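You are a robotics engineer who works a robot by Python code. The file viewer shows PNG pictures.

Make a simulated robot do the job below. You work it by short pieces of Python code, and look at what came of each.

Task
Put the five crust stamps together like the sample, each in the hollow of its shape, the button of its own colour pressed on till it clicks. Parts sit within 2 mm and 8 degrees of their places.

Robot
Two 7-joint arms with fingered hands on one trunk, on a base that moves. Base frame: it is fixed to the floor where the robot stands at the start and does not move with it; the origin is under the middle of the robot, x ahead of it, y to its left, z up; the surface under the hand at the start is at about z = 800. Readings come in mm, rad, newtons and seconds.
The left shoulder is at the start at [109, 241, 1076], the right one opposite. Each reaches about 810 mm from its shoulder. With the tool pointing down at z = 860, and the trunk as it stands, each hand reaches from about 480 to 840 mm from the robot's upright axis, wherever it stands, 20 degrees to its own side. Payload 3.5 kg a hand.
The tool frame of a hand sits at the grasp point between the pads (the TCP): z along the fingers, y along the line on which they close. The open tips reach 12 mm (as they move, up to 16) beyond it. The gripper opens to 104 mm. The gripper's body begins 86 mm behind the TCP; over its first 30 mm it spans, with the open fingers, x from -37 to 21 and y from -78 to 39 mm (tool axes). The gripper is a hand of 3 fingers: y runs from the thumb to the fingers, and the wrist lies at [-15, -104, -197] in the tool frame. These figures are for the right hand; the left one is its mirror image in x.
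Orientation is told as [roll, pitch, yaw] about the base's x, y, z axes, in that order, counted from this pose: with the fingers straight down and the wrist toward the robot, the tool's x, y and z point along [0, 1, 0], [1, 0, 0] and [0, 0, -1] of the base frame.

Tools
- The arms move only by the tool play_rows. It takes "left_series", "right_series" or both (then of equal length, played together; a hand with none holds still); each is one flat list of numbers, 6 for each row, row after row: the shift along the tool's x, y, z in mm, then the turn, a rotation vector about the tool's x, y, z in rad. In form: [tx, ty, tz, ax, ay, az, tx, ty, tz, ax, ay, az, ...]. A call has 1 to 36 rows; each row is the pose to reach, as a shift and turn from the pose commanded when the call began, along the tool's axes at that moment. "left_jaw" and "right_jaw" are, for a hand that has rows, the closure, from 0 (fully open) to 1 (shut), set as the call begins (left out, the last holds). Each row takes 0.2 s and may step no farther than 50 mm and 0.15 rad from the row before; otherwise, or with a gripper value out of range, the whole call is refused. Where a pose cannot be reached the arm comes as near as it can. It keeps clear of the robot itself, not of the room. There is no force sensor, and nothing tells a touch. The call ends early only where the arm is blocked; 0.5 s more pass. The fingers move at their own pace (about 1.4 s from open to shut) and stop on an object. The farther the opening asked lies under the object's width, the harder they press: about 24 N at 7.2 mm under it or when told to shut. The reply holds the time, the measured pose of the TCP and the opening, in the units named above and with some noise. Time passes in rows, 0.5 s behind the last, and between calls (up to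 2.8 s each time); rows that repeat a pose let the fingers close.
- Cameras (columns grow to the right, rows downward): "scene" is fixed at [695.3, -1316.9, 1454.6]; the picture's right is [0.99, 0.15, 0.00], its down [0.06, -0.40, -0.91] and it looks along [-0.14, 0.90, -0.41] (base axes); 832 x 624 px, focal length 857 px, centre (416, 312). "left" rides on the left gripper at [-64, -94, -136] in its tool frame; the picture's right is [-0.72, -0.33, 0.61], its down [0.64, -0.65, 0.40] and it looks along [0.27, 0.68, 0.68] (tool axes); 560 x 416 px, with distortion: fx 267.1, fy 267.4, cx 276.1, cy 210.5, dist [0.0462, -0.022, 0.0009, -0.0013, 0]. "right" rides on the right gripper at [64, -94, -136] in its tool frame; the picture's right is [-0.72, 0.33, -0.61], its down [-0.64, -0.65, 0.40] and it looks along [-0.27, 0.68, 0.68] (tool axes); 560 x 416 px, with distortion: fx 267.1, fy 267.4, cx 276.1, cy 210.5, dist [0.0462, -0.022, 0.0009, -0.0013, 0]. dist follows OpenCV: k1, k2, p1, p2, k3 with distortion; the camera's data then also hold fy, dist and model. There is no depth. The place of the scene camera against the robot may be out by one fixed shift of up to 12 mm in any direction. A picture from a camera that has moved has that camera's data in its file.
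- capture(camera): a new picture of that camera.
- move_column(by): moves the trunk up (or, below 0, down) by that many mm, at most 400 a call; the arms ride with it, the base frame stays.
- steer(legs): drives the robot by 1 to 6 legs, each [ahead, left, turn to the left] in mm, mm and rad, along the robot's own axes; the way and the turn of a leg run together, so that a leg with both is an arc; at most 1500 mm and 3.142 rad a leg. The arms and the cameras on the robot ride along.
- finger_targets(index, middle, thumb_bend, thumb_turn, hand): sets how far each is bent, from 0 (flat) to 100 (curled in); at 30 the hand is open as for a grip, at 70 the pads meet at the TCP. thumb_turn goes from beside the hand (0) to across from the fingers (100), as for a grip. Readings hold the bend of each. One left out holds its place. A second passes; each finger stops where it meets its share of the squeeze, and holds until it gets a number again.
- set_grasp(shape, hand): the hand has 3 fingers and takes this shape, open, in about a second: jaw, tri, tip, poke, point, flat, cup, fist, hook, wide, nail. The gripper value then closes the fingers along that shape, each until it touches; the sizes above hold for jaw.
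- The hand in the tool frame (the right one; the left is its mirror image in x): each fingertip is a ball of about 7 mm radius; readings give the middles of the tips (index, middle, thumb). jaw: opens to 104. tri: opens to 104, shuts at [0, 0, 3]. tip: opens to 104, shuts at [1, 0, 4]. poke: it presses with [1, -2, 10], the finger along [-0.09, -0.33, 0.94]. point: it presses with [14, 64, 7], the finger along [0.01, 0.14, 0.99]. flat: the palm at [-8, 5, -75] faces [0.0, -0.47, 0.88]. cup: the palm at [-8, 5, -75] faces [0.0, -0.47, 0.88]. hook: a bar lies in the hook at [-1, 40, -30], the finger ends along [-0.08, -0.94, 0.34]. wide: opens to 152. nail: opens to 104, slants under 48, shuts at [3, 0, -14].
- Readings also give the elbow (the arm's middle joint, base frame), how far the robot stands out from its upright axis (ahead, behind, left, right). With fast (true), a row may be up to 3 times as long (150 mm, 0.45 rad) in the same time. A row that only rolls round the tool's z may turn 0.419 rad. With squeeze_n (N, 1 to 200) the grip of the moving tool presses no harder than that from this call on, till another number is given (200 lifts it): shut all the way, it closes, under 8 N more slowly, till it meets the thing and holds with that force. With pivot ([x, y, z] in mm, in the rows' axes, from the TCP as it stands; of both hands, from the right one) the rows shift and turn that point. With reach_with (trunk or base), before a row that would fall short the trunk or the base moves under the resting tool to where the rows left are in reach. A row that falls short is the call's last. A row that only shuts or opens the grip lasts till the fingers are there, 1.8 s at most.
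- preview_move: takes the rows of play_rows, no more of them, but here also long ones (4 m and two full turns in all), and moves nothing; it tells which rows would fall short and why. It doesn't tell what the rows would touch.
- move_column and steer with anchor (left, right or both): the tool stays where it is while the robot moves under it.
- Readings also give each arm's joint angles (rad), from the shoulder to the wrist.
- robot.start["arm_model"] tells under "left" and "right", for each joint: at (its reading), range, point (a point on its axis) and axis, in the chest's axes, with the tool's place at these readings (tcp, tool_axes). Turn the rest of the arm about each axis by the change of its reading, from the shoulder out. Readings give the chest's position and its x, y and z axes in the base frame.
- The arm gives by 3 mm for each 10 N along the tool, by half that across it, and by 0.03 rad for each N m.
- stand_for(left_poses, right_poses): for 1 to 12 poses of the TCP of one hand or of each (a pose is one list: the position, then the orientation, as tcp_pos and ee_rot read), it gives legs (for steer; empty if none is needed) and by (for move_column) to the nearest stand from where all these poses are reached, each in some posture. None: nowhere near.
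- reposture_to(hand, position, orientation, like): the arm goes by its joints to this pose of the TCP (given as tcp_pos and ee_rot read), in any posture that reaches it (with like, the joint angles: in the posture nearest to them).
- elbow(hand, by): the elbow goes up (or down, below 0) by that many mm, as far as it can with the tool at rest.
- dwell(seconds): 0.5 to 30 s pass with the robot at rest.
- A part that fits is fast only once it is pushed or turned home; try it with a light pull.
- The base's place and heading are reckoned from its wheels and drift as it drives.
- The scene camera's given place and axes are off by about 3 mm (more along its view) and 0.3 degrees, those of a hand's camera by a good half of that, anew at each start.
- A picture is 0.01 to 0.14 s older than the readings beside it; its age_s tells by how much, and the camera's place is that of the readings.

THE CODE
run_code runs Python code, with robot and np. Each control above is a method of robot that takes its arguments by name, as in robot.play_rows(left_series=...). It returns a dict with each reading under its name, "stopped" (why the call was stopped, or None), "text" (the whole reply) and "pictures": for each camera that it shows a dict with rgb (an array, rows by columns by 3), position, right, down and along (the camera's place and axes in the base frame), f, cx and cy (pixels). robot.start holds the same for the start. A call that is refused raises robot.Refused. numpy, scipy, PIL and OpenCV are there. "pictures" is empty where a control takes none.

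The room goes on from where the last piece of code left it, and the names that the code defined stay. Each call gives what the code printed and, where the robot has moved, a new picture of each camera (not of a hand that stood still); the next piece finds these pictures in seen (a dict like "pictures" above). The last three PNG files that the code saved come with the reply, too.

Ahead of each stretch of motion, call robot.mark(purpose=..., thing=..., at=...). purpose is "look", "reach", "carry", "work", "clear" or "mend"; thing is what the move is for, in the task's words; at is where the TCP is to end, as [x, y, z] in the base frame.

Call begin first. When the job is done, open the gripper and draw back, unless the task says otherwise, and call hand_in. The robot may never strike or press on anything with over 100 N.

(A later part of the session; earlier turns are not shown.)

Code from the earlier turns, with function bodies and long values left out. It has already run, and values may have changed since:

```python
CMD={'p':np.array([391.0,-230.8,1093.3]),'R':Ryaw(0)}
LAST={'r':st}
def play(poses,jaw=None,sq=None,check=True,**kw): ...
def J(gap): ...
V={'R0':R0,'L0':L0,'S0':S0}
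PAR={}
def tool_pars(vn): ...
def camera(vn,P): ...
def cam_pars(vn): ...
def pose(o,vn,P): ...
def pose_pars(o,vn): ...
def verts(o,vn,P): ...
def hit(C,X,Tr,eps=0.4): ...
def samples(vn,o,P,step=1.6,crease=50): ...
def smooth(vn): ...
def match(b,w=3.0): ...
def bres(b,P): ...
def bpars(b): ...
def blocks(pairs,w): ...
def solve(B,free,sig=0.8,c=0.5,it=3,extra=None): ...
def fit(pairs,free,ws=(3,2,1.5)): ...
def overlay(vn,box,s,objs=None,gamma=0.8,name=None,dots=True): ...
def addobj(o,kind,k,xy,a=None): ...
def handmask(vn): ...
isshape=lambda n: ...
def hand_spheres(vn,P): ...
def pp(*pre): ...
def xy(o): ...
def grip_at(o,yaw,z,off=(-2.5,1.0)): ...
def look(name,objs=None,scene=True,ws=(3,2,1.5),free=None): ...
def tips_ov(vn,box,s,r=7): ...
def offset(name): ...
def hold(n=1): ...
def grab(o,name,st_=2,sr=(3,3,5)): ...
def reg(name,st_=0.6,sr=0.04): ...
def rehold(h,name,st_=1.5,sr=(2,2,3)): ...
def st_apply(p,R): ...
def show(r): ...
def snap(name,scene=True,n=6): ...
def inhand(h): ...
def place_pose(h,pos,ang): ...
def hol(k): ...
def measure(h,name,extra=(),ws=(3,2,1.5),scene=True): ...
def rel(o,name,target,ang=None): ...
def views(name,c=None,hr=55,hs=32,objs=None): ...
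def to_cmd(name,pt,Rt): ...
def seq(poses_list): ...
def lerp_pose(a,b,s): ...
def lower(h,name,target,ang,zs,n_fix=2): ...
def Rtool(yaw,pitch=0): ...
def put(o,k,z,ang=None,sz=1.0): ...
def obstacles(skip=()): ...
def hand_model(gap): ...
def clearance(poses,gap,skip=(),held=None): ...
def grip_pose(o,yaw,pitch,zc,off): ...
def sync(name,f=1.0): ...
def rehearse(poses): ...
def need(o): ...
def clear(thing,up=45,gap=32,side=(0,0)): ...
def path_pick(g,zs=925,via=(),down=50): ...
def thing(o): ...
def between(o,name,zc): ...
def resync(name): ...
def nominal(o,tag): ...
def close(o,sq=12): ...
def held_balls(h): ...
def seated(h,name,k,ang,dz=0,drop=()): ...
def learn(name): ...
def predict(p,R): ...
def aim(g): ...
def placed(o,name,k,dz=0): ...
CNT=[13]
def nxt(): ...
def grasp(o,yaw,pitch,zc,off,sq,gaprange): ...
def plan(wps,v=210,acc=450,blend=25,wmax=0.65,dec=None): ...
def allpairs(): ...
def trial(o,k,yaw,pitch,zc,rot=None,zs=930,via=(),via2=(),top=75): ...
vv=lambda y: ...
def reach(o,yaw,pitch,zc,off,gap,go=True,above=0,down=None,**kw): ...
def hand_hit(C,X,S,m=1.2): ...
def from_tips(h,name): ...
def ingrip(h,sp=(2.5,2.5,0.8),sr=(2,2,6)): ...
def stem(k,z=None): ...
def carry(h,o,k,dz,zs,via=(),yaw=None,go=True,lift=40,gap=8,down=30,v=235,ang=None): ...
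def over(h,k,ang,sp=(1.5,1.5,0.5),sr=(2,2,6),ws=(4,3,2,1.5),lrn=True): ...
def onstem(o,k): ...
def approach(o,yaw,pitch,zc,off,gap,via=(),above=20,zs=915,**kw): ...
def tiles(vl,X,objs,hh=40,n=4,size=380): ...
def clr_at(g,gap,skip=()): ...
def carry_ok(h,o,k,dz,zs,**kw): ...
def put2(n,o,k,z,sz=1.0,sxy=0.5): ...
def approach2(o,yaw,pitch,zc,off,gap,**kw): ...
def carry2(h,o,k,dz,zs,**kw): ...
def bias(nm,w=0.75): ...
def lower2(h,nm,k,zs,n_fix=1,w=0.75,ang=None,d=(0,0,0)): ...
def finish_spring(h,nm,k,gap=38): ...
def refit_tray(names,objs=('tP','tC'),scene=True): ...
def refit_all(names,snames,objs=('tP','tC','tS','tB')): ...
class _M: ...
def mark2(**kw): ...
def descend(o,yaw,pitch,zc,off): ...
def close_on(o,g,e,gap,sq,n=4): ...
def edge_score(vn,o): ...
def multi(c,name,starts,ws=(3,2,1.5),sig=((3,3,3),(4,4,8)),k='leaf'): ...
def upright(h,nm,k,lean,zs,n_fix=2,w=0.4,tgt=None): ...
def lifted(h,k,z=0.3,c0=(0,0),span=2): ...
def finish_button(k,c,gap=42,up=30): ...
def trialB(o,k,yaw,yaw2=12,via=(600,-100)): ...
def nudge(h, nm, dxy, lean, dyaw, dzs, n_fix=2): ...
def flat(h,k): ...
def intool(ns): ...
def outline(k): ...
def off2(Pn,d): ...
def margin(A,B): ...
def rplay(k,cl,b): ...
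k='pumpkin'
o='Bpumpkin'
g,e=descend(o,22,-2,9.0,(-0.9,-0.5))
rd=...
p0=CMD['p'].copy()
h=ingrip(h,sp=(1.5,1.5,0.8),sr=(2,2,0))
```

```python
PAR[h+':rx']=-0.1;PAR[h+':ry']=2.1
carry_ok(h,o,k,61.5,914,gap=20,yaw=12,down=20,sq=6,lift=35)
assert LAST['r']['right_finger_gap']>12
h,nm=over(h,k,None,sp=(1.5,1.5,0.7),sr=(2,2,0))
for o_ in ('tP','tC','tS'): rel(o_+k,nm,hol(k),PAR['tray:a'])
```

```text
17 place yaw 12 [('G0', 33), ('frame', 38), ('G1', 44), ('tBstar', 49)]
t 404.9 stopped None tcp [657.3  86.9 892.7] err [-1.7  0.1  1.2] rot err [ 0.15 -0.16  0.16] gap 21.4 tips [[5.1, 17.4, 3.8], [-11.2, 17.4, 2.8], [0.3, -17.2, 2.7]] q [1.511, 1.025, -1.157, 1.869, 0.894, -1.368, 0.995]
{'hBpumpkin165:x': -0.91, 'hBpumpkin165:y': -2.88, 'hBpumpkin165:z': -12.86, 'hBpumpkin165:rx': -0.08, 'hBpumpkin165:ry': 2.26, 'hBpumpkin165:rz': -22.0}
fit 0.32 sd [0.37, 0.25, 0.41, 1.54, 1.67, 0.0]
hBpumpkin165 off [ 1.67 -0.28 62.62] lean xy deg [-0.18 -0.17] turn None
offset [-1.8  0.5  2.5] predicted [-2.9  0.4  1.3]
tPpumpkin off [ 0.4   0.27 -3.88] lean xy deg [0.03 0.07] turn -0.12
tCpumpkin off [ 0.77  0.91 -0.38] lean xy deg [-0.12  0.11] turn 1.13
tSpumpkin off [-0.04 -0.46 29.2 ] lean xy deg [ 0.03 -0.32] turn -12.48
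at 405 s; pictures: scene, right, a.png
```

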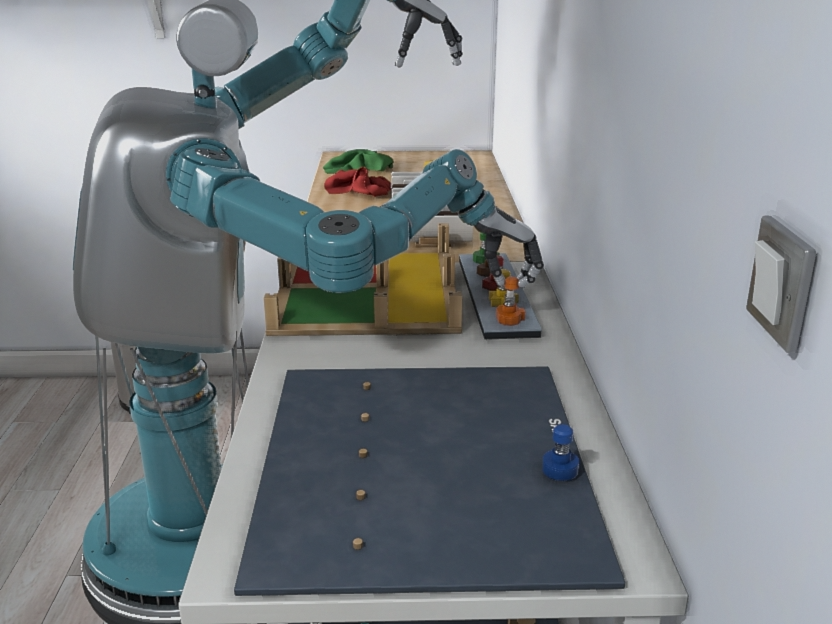

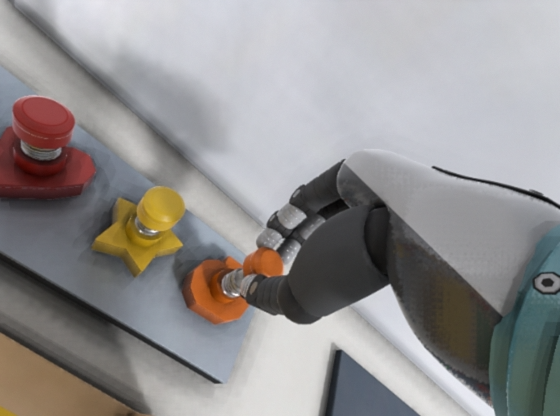

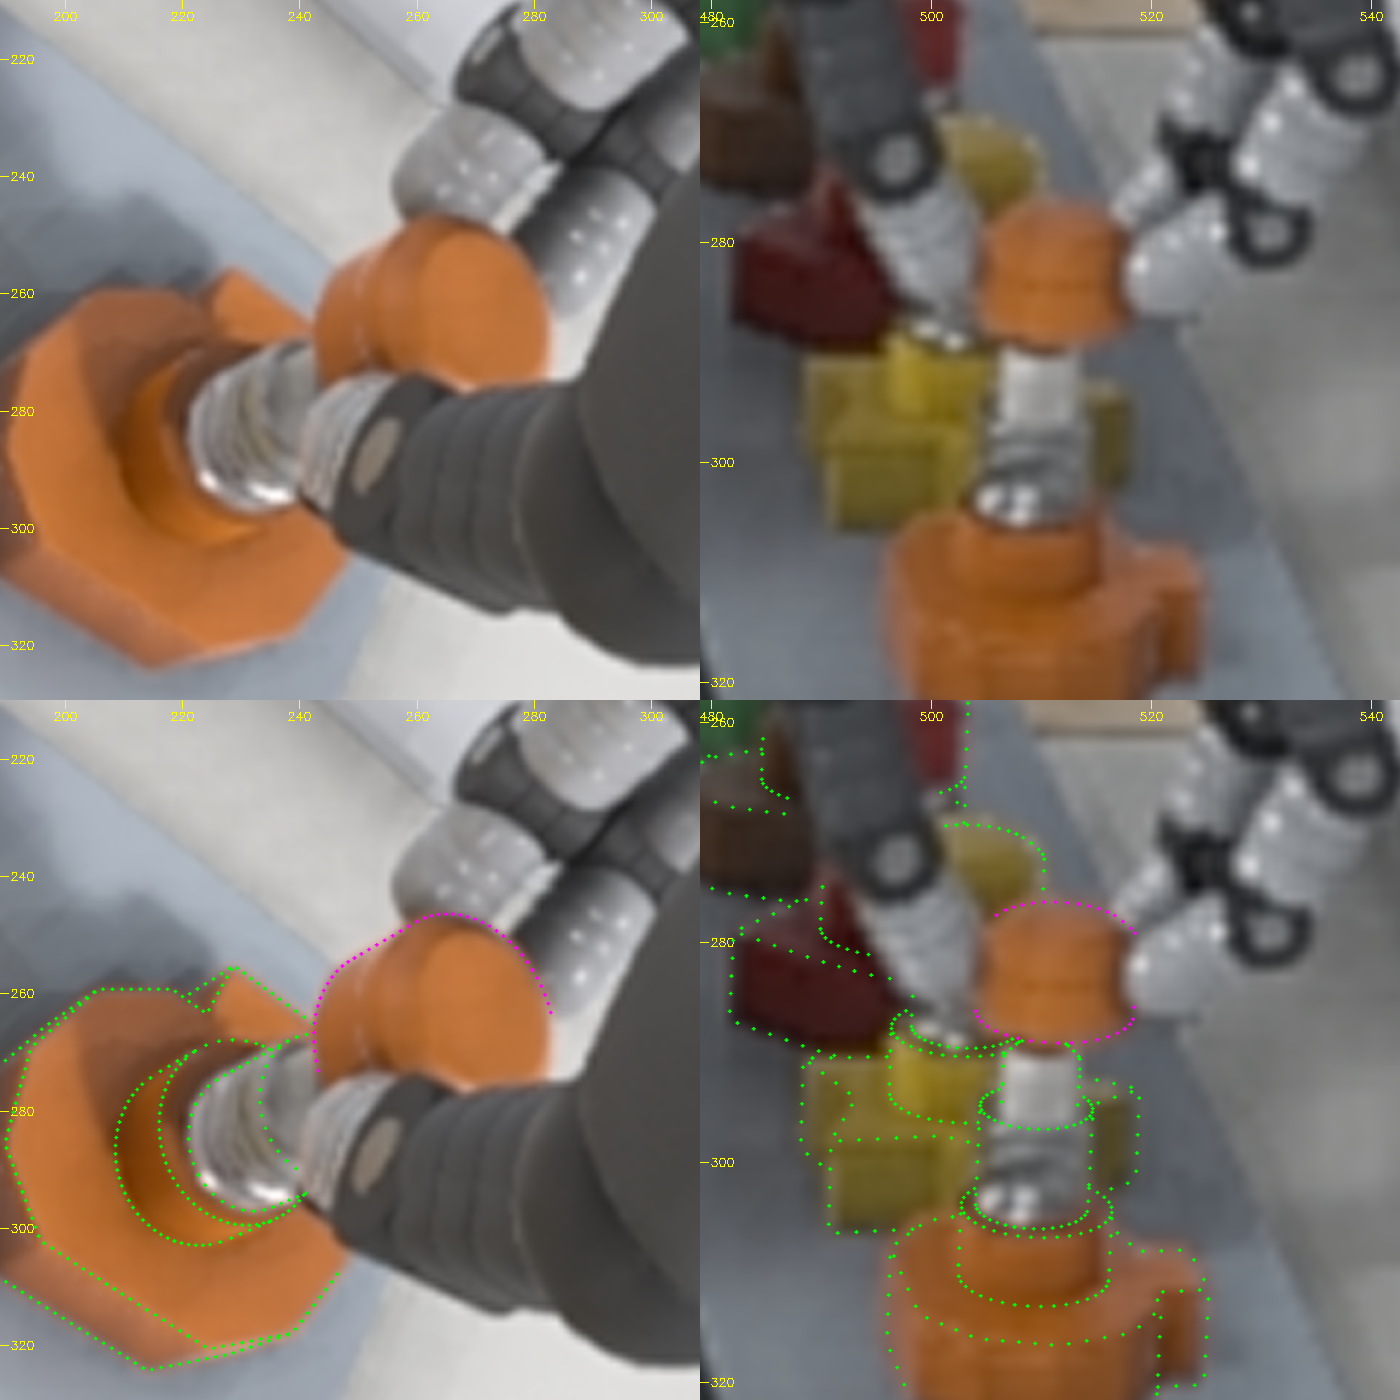

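```python
PAR[h+':ry']=2.2;PAR[h+':rx']=-0.1
ps=lower2(h,nm,k,[60.5,58,55.5,53,50],n_fix=1,w=0.35)
print(CMD['p'].round(2),[p.round(2).tolist() for p,R in ps],bias(nm,0.35))
robot.mark(purpose='carry',thing='pumpkin button',at=ps[-1][0].round(1).tolist())
r=play(ps)
h,nm=over(h,k,None,sp=(1,1,1.5),sr=(2,2,0))
```

```text
[658.99  86.78 891.49] [[657.75, 87.14, 889.75], [657.75, 87.14, 887.25], [657.75, 87.14, 884.75], [657.75, 87.14, 882.25], [657.75, 87.14, 879.25]] [0.36826768 0.03864392 0.38444126]
t 406.4 stopped None tcp [654.8  86.5 879.1] err [-3.  -0.7 -0.1] rot err [-0.2   0.02  0.2 ] gap 21.4 tips [[5.1, 17.4, 3.8], [-11.2, 17.4, 2.8], [0.3, -17.2, 2.7]] q [1.487, 1.021, -1.166, 1.871, 0.873, -1.358, 1.005]
{'hBpumpkin166:x': -0.84, 'hBpumpkin166:y': -2.89, 'hBpumpkin166:z': -13.0, 'hBpumpkin166:rx': 0.14, 'hBpumpkin166:ry': 2.5, 'hBpumpkin166:rz': -22.0}
fit 0.37 sd [0.37, 0.29, 0.43, 1.58, 1.68, 0.0]
hBpumpkin166 off [-0.74 -0.24 48.76] lean xy deg [0.54 0.21] turn None
offset [-2.9  0.3  1. ] predicted [-2.8  0.4  1.4]
at 406 s; pictures: scene, right, a.png
```

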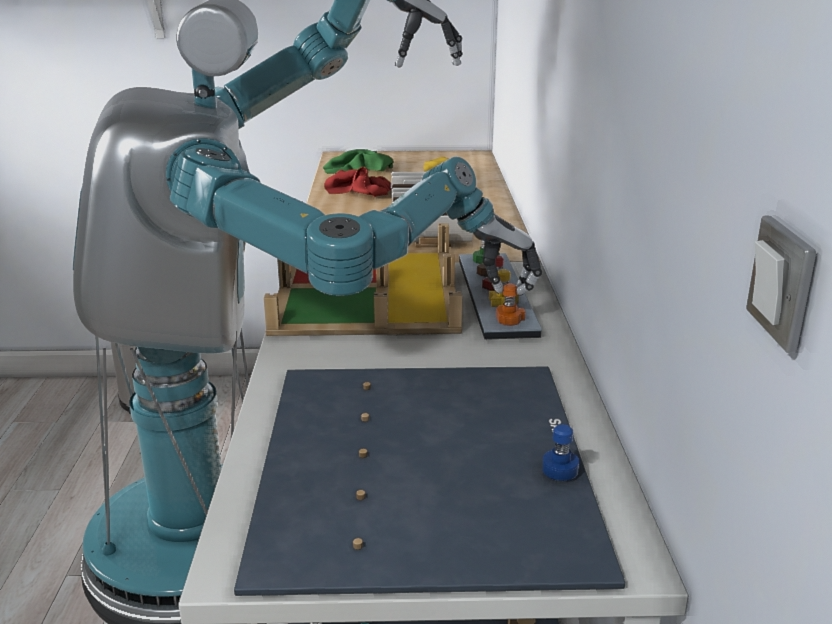

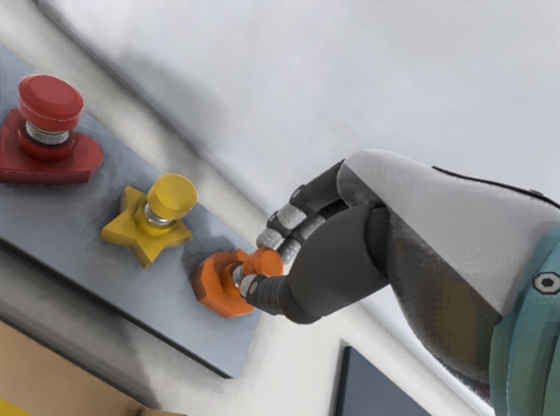

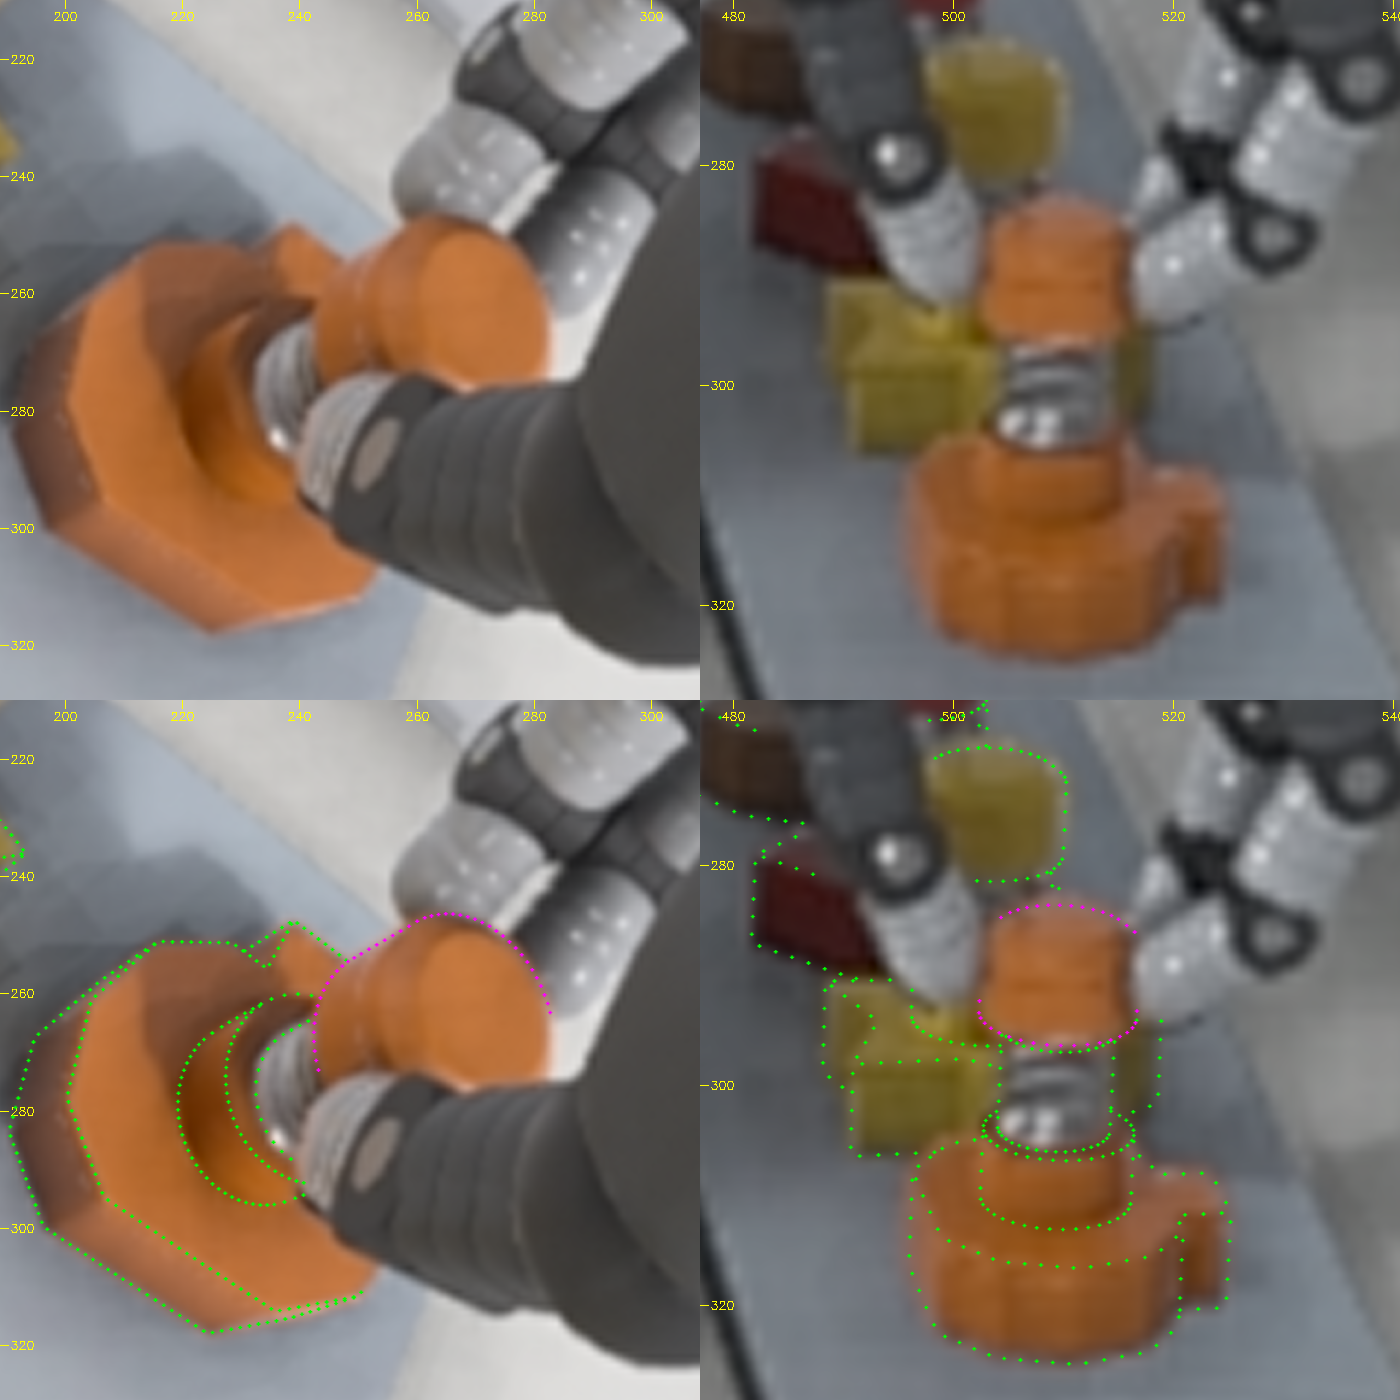

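```python
PAR[h+':ry']=2.2;PAR[h+':rx']=0.0
ps=lower2(h,nm,k,[47.8,46,43.7,41.3,39.2,38],n_fix=1,w=0.5,d=(0.0,-0.5,0))
print(CMD['p'].round(2),[p.round(2).tolist() for p,R in ps])
assert np.linalg.norm((ps[-1][0]-CMD['p'])[:2])<1.6
robot.mark(purpose='work',thing='pumpkin button',at=ps[-1][0].round(1).tolist())
r=play(ps,jaw=J(13),sq=17)
h,nm=over(h,k,None,sp=(1,1,3),sr=(3,3,0),lrn=False,ws=(5,4,3,2,1.5))
print(CMD['p'].round(2))
h,nm,c=flat(h,k);intool([nm])
```

```text
[657.75  87.14 879.25] [[658.4, 86.78, 878.11], [658.4, 86.78, 876.31], [658.4, 86.78, 874.01], [658.4, 86.78, 871.61], [658.4, 86.78, 869.51], [658.4, 86.78, 868.31]]
t 407.8 stopped None tcp [655.5  87.9 874.8] err [-2.9  1.1  6.5] rot err [0.22 0.03 0.28] gap 19.3 tips [[6.2, 13.9, 4.1], [-10.2, 15.0, 3.2], [0.0, -16.1, 2.0]] q [1.47, 1.025, -1.164, 1.864, 0.866, -1.332, 1.009]
{'hBpumpkin167:x': -0.93, 'hBpumpkin167:y': -3.58, 'hBpumpkin167:z': -10.51, 'hBpumpkin167:rx': 0.09, 'hBpumpkin167:ry': 2.18, 'hBpumpkin167:rz': -22.0}
fit 0.35 sd [0.44, 0.35, 0.49, 2.06, 2.33, 0.0]
hBpumpkin167 off [ 0.41 -0.04 47.08] lean xy deg [ 0.04 -0.5 ] turn None
offset [-2.4  1.4  7.8]
[658.4   86.78 868.31]
-0.675 0.31 [0.5  0.35] [-0.16 -0.09  0.12 -0.18  0.    0.01]
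-0.675 0.3 [0.5  0.35] [-0.16 -0.09  0.12 -0.17 -0.01  0.03]
-0.674 0.3 [0.5  0.35] [-0.15 -0.09  0.12 -0.17 -0.01  0.01]
-0.674 0.3 [0.5  0.35] [-0.15 -0.1   0.12 -0.19 -0.01  0.01]
-0.674 0.3 [0.5  0.35] [-0.15 -0.09  0.12 -0.18 -0.01  0.03]
-0.674 0.3 [0.5  0.35] [-0.15 -0.09  0.12 -0.18 -0.01  0.02]
hBpumpkin168 off [ 0.78  0.17 47.11] lean xy deg [ 0.17 -0.27] turn None
uCpumpkin168 off [ 0.61  0.82 -0.25] lean xy deg [-0.12  0.29] turn 1.14
axis lean [ 0.21 -0.79] offset [-2.5  1.4  7.8]
168 tool rpy [ 0.41 -2.25 12.21] cmd [ 0.22 -2.1  11.99] button in tool [-3.68 -0.95 10.52] foot in tool [-3.32 -2.94 60.48] cutter yaw in tool 88.6
at 408 s; pictures: scene, right, a.png
```

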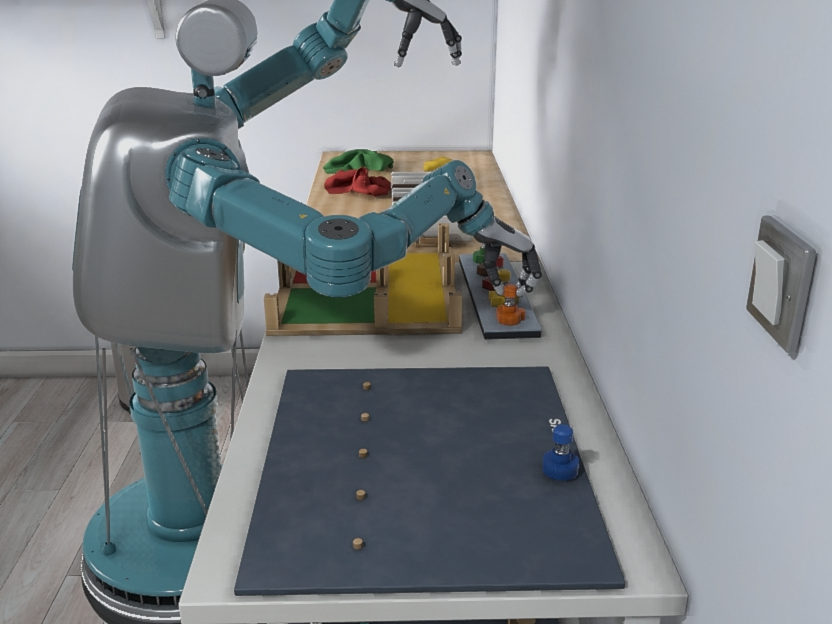

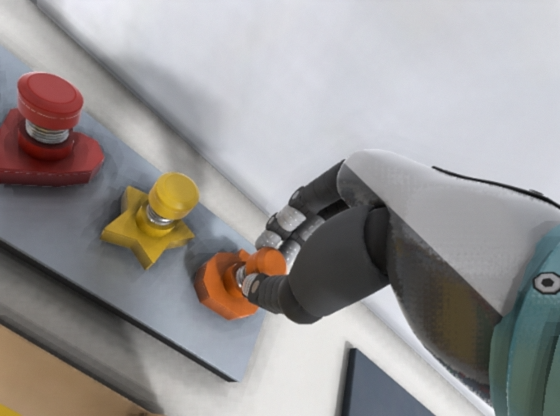

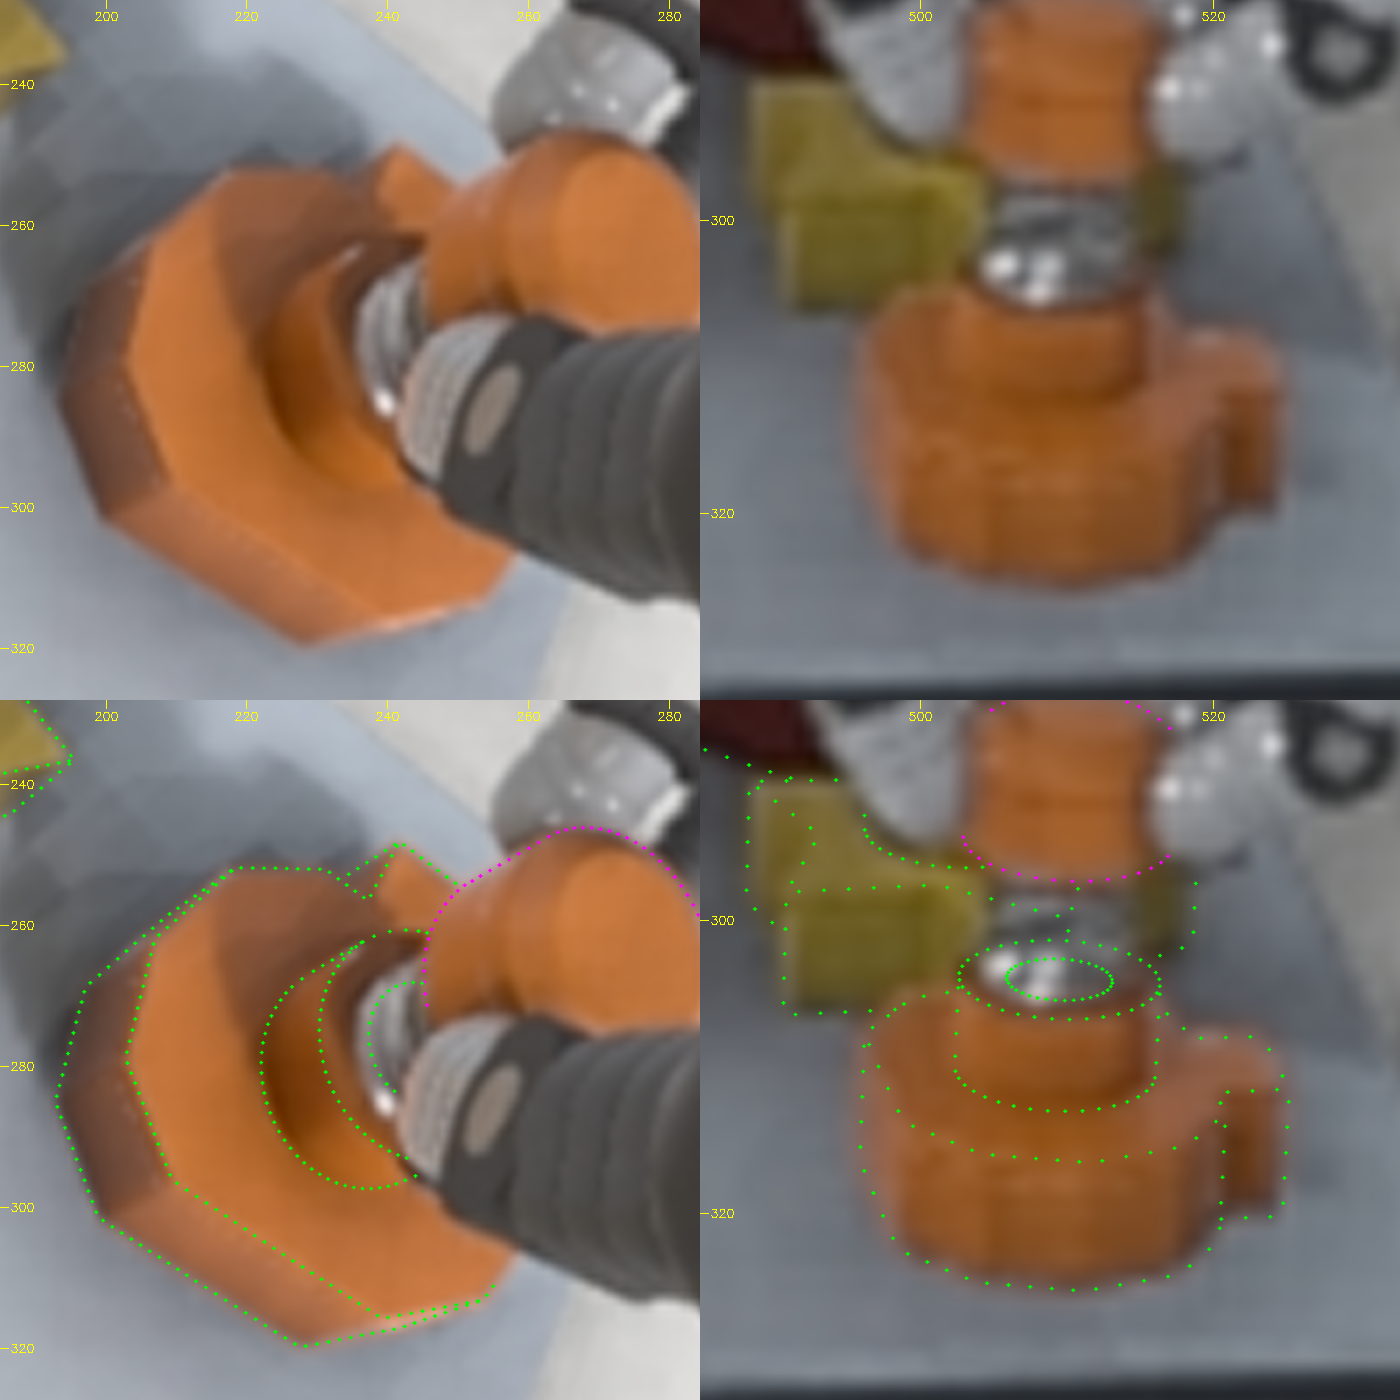

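```python
ps=nudge(h,nm,(-0.2,1.4),(-0.3,-0.6),-5.5,[3.5,6.4,8.2,10.6,12.7,13.7,13.9,13.9],n_fix=[0,0,0,0,0.1,0.45,0.8,1])
print(CMD['p'].round(2),[p.round(2).tolist() for p,R in ps])
robot.mark(purpose='work',thing='pumpkin button',at=ps[-1][0].round(1).tolist())
n0=nm
r=play(ps,jaw=J(16.3),sq=7)
h,nm,c=flat(h,k)
intool([n0,nm])
```

```text
[658.4   86.78 868.31] [[658.4, 86.78, 871.81], [658.4, 86.78, 874.71], [658.4, 86.78, 876.51], [658.4, 86.78, 878.91], [658.42, 86.93, 881.0], [658.5, 87.46, 881.99], [658.57, 87.99, 882.18], [658.62, 88.29, 882.17]]
t 409.8 stopped None tcp [656.1  87.7 882.3] err [-2.5 -0.6  0.2] rot err [ 0.25 -0.18  0.21] gap 19.2 tips [[6.4, 15.3, 4.4], [-11.2, 17.0, 3.8], [0.5, -16.8, 2.7]] q [1.491, 0.986, -1.161, 1.868, 0.831, -1.436, 1.103]
-0.66 0.27 [0.48 0.35] [ 0.59 -0.04  0.14  0.01 -0.09 -2.47]
-0.66 0.27 [0.48 0.35] [ 0.59 -0.04  0.14  0.   -0.1  -2.44]
-0.659 0.27 [0.48 0.35] [ 0.6  -0.05  0.12 -0.01 -0.11 -2.42]
-0.659 0.27 [0.48 0.35] [ 0.6  -0.05  0.13  0.   -0.09 -2.41]
-0.659 0.28 [0.48 0.35] [ 0.6  -0.05  0.12 -0.01 -0.11 -2.43]
-0.659 0.27 [0.48 0.35] [ 0.6  -0.06  0.13 -0.01 -0.09 -2.4 ]
hBpumpkin169 off [ 0.86  0.89 52.43] lean xy deg [ 1.12 -0.27] turn None
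uCpumpkin169 off [ 1.35  0.88 -0.24] lean xy deg [-0.21  0.11] turn -1.34
axis lean [-0.54  0.01] offset [-2.5  0.8  0.9]
168 tool rpy [ 0.41 -2.25 12.21] cmd [ 0.22 -2.1  11.99] button in tool [-3.68 -0.95 10.52] foot in tool [-3.32 -2.94 60.48] cutter yaw in tool 88.6
169 tool rpy [-0.19 -2.08  6.66] cmd [-0.3  -1.68  6.51] button in tool [-3.79 -0.76 12.19] foot in tool [-3.7  -2.1  62.17] cutter yaw in tool 85.51
at 410 s; pictures: scene, right, a.png
```

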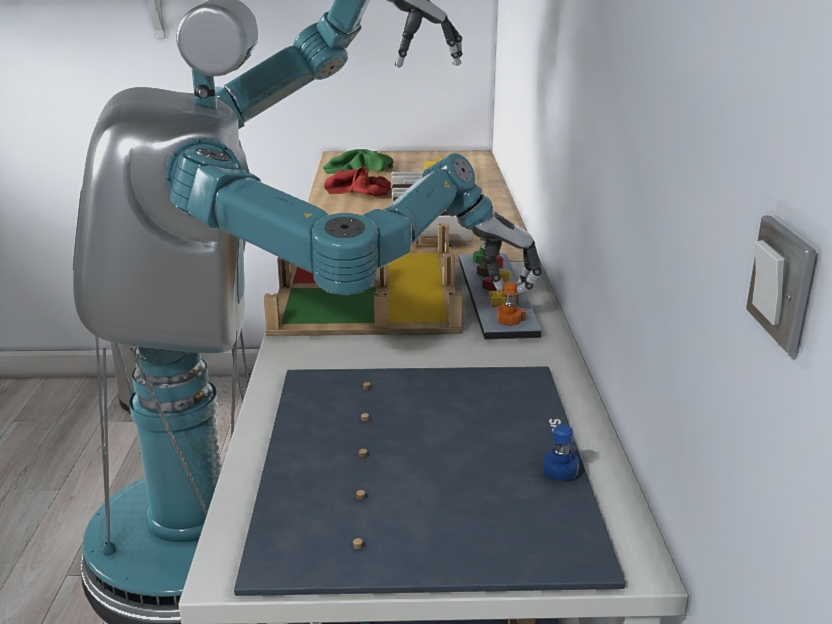

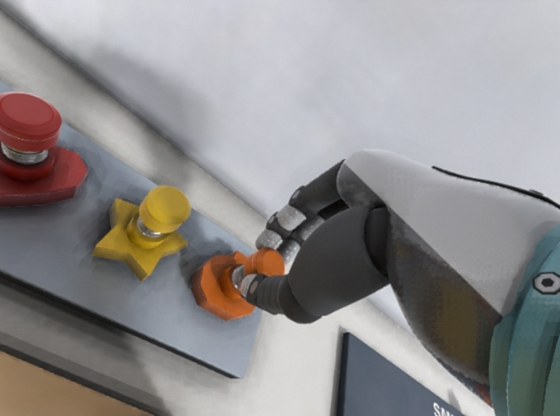

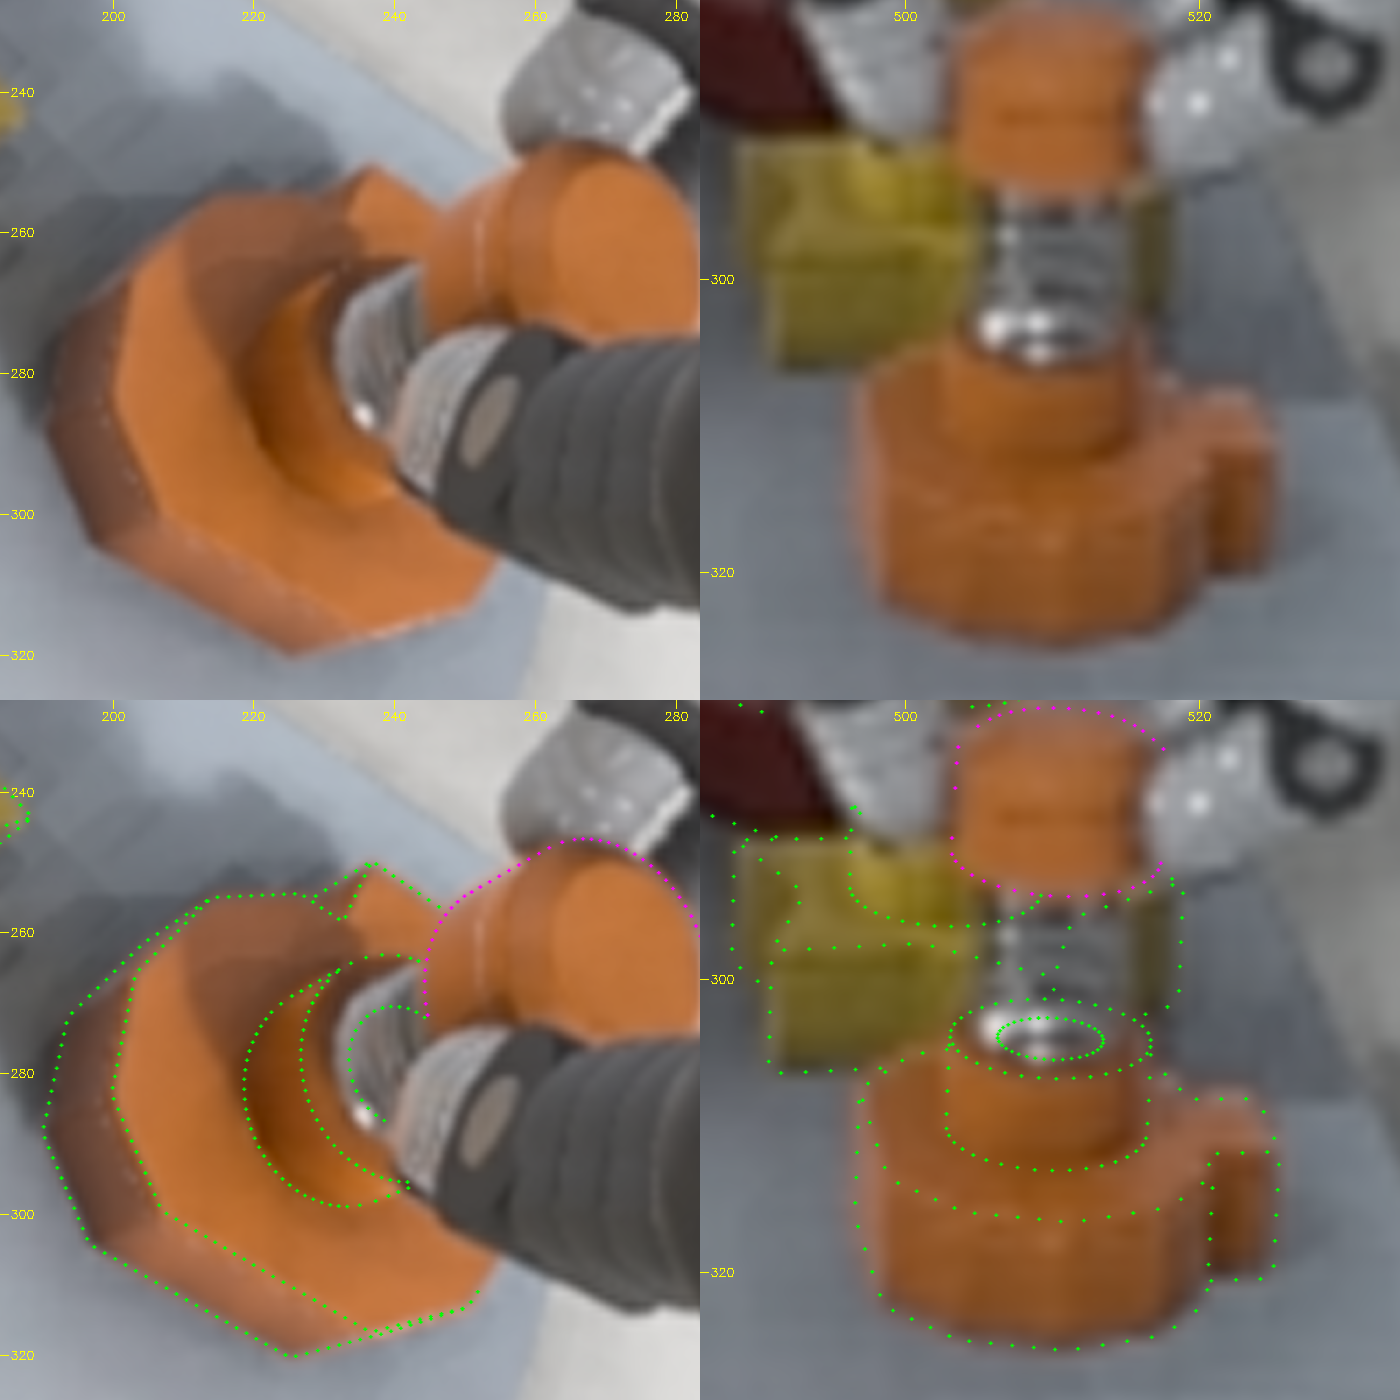

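```python
ps=nudge(h,nm,(-0.45,-0.75),(-0.4,-0.2),5.3,[-0.1,-0.3,-0.6,-0.8],n_fix=[0.3,0.7,0.95,1])
print(CMD['p'].round(2),[p.round(2).tolist() for p,R in ps])
robot.mark(purpose='work',thing='pumpkin button',at=ps[-1][0].round(1).tolist())
n1=nm
r=play(ps)
h,nm,c=flat(h,k)
intool([n0,n1,nm])
```

```text
[658.62  88.29 882.17] [[658.4, 88.07, 882.07], [658.11, 87.78, 881.86], [657.93, 87.6, 881.56], [657.89, 87.56, 881.36]]
t 410.8 stopped None tcp [655.7  88.6 880.8] err [-2.2  1.  -0.5] rot err [0.3  0.13 0.11] gap 19.0 tips [[6.4, 15.3, 4.4], [-11.2, 17.0, 3.8], [0.5, -16.8, 2.7]] q [1.484, 1.009, -1.152, 1.857, 0.878, -1.374, 0.995]
-0.654 0.27 [0.48 0.34] [-0.56  0.1   0.15 -0.09  0.01 -2.47]
-0.654 0.27 [0.48 0.35] [-0.57  0.12  0.15 -0.08  0.03 -2.47]
-0.653 0.27 [0.48 0.35] [-0.56  0.12  0.15 -0.08  0.02 -2.5 ]
-0.653 0.27 [0.48 0.34] [-0.57  0.12  0.15 -0.08  0.03 -2.51]
-0.653 0.28 [0.48 0.35] [-0.57  0.1   0.15 -0.09  0.01 -2.49]
-0.653 0.27 [0.48 0.34] [-0.57  0.1   0.14 -0.1   0.02 -2.48]
hBpumpkin170 off [ 0.72  0.12 51.39] lean xy deg [1.85 0.21] turn None
uCpumpkin170 off [ 0.2   1.02 -0.23] lean xy deg [-0.11  0.2 ] turn -1.34
axis lean [ 0.57 -0.99] offset [-2.   0.6  0.4]
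168 tool rpy [ 0.41 -2.25 12.21] cmd [ 0.22 -2.1  11.99] button in tool [-3.68 -0.95 10.52] foot in tool [-3.32 -2.94 60.48] cutter yaw in tool 88.6
169 tool rpy [-0.19 -2.08  6.66] cmd [-0.3  -1.68  6.51] button in tool [-3.79 -0.76 12.19] foot in tool [-3.7  -2.1  62.17] cutter yaw in tool 85.51
170 tool rpy [-0.43 -1.36 12.03] cmd [-0.46 -1.26 11.81] button in tool [-3.51 -0.87 11.97] foot in tool [-2.19 -2.37 61.93] cutter yaw in tool 90.88
at 411 s; pictures: scene, right, a.png
```

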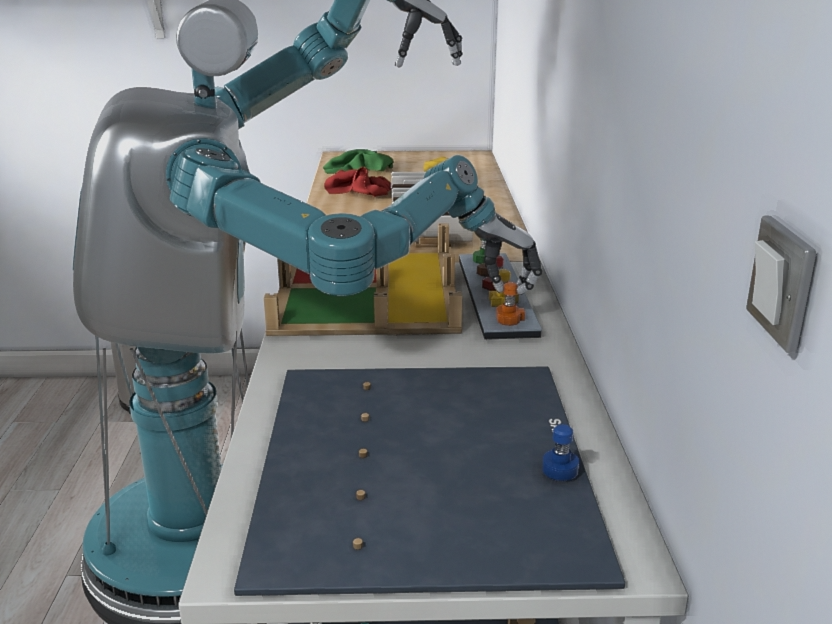

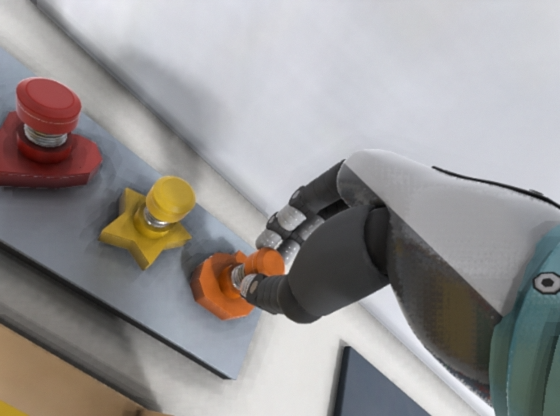

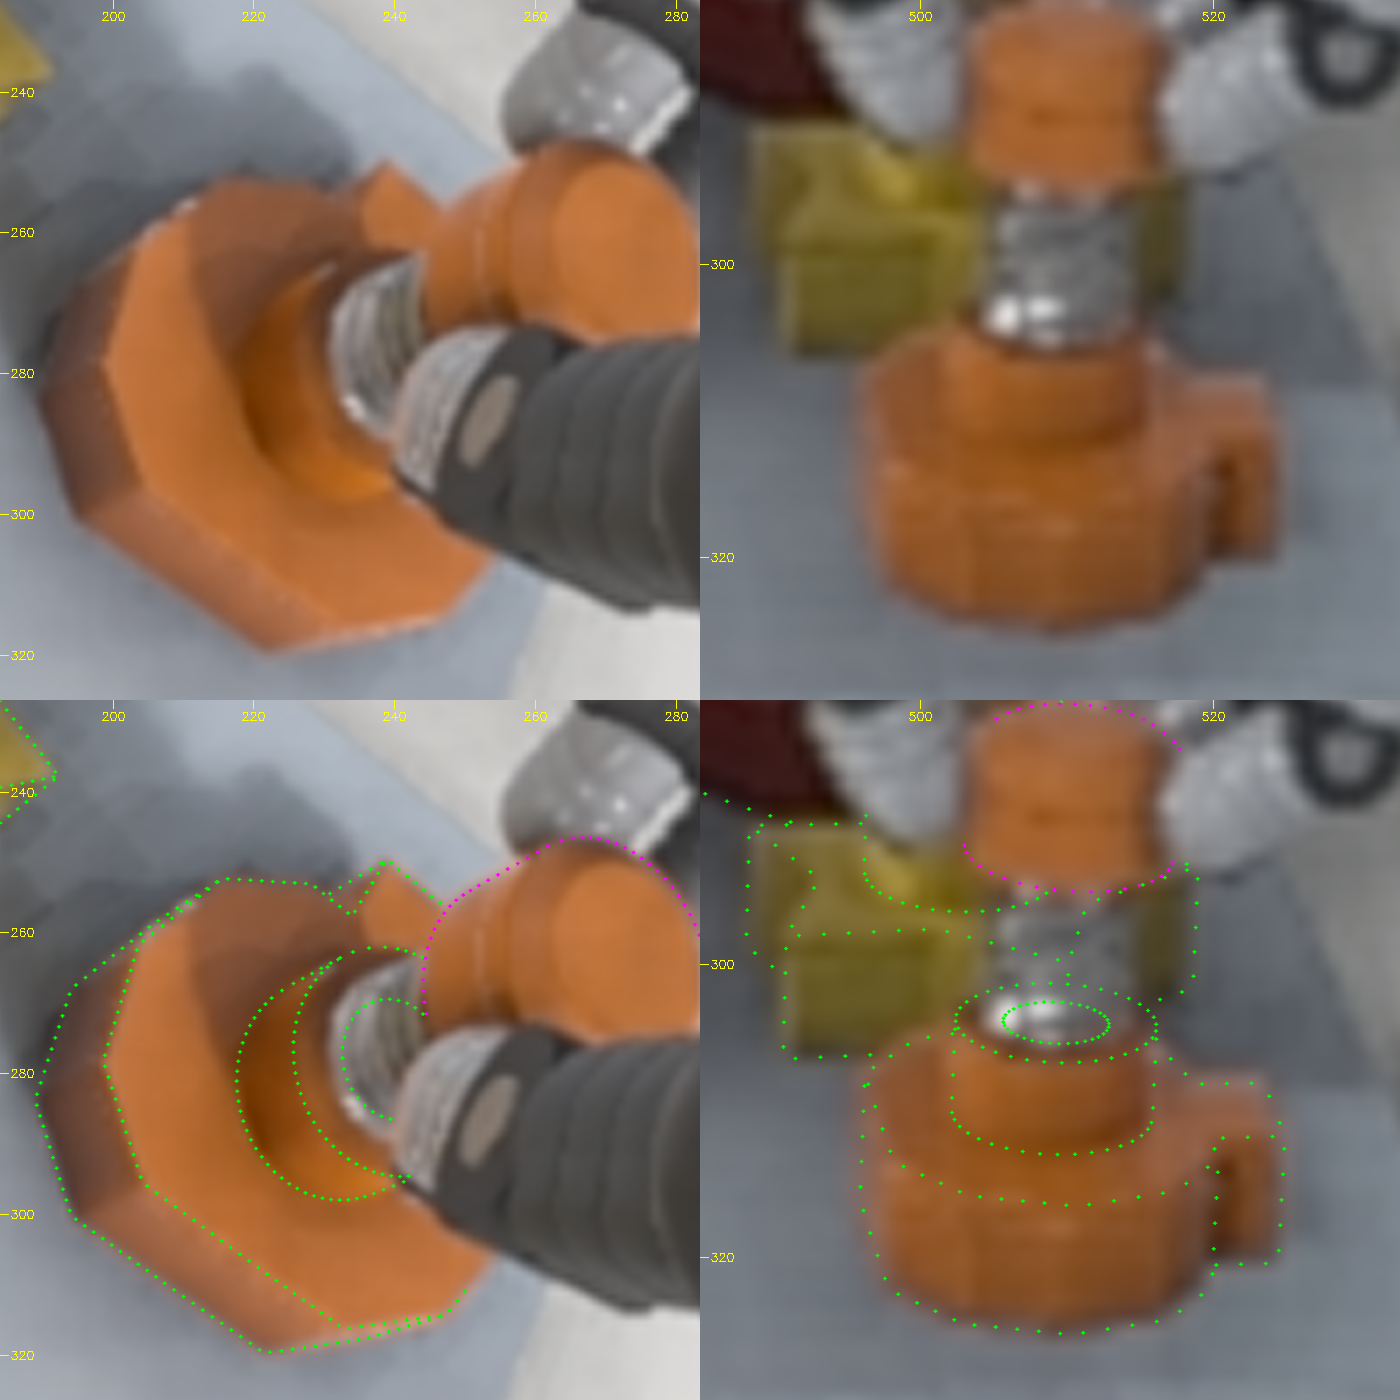

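```python
ps=nudge(h,nm,(0.2,-0.15),(0.1,-0.05),0.0,[-0.5,-1.4,-2.5,-3.8,-5.0,-5.8],n_fix=[0.8,1,1,1,1,1])
print(CMD['p'].round(2),[p.round(2).tolist() for p,R in ps])
robot.mark(purpose='work',thing='pumpkin button',at=ps[-1][0].round(1).tolist())
r=play(ps)
h,nm,c=flat(h,k)
```

```text
[657.89  87.56 881.36] [[658.04, 87.45, 880.86], [658.07, 87.42, 879.95], [658.07, 87.42, 878.85], [658.07, 87.42, 877.55], [658.07, 87.42, 876.35], [658.07, 87.42, 875.55]]
t 412.3 stopped None tcp [655.2  87.8 878.3] err [-2.9  0.4  2.8] rot err [0.43 0.13 0.  ] gap 19.3 tips [[6.2, 15.3, 4.5], [-11.1, 15.4, 3.4], [0.5, -16.8, 2.7]] q [1.477, 1.012, -1.152, 1.862, 0.873, -1.368, 1.002]
-0.671 0.27 [0.49 0.36] [-0.73  0.19  0.14  0.02  0.03 -2.67]
-0.671 0.26 [0.49 0.36] [-0.72  0.18  0.13  0.02  0.01 -2.59]
-0.671 0.25 [0.49 0.36] [-0.71  0.17  0.13 -0.    0.   -2.61]
-0.671 0.26 [0.49 0.36] [-0.72  0.17  0.13  0.01  0.01 -2.61]
-0.671 0.28 [0.49 0.36] [-0.73  0.19  0.14  0.03  0.02 -2.63]
-0.671 0.26 [0.49 0.36] [-0.72  0.17  0.14  0.    0.02 -2.64]
hBpumpkin171 off [-0.47 -0.49 50.78] lean xy deg [ 1.03 -0.55] turn None
uCpumpkin171 off [ 0.03  1.1  -0.24] lean xy deg [-0.09  0.09] turn -1.54
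axis lean [-0.56 -1.79] offset [-3.1  0.3  3.7]
at 412 s; pictures: scene, a.png
```

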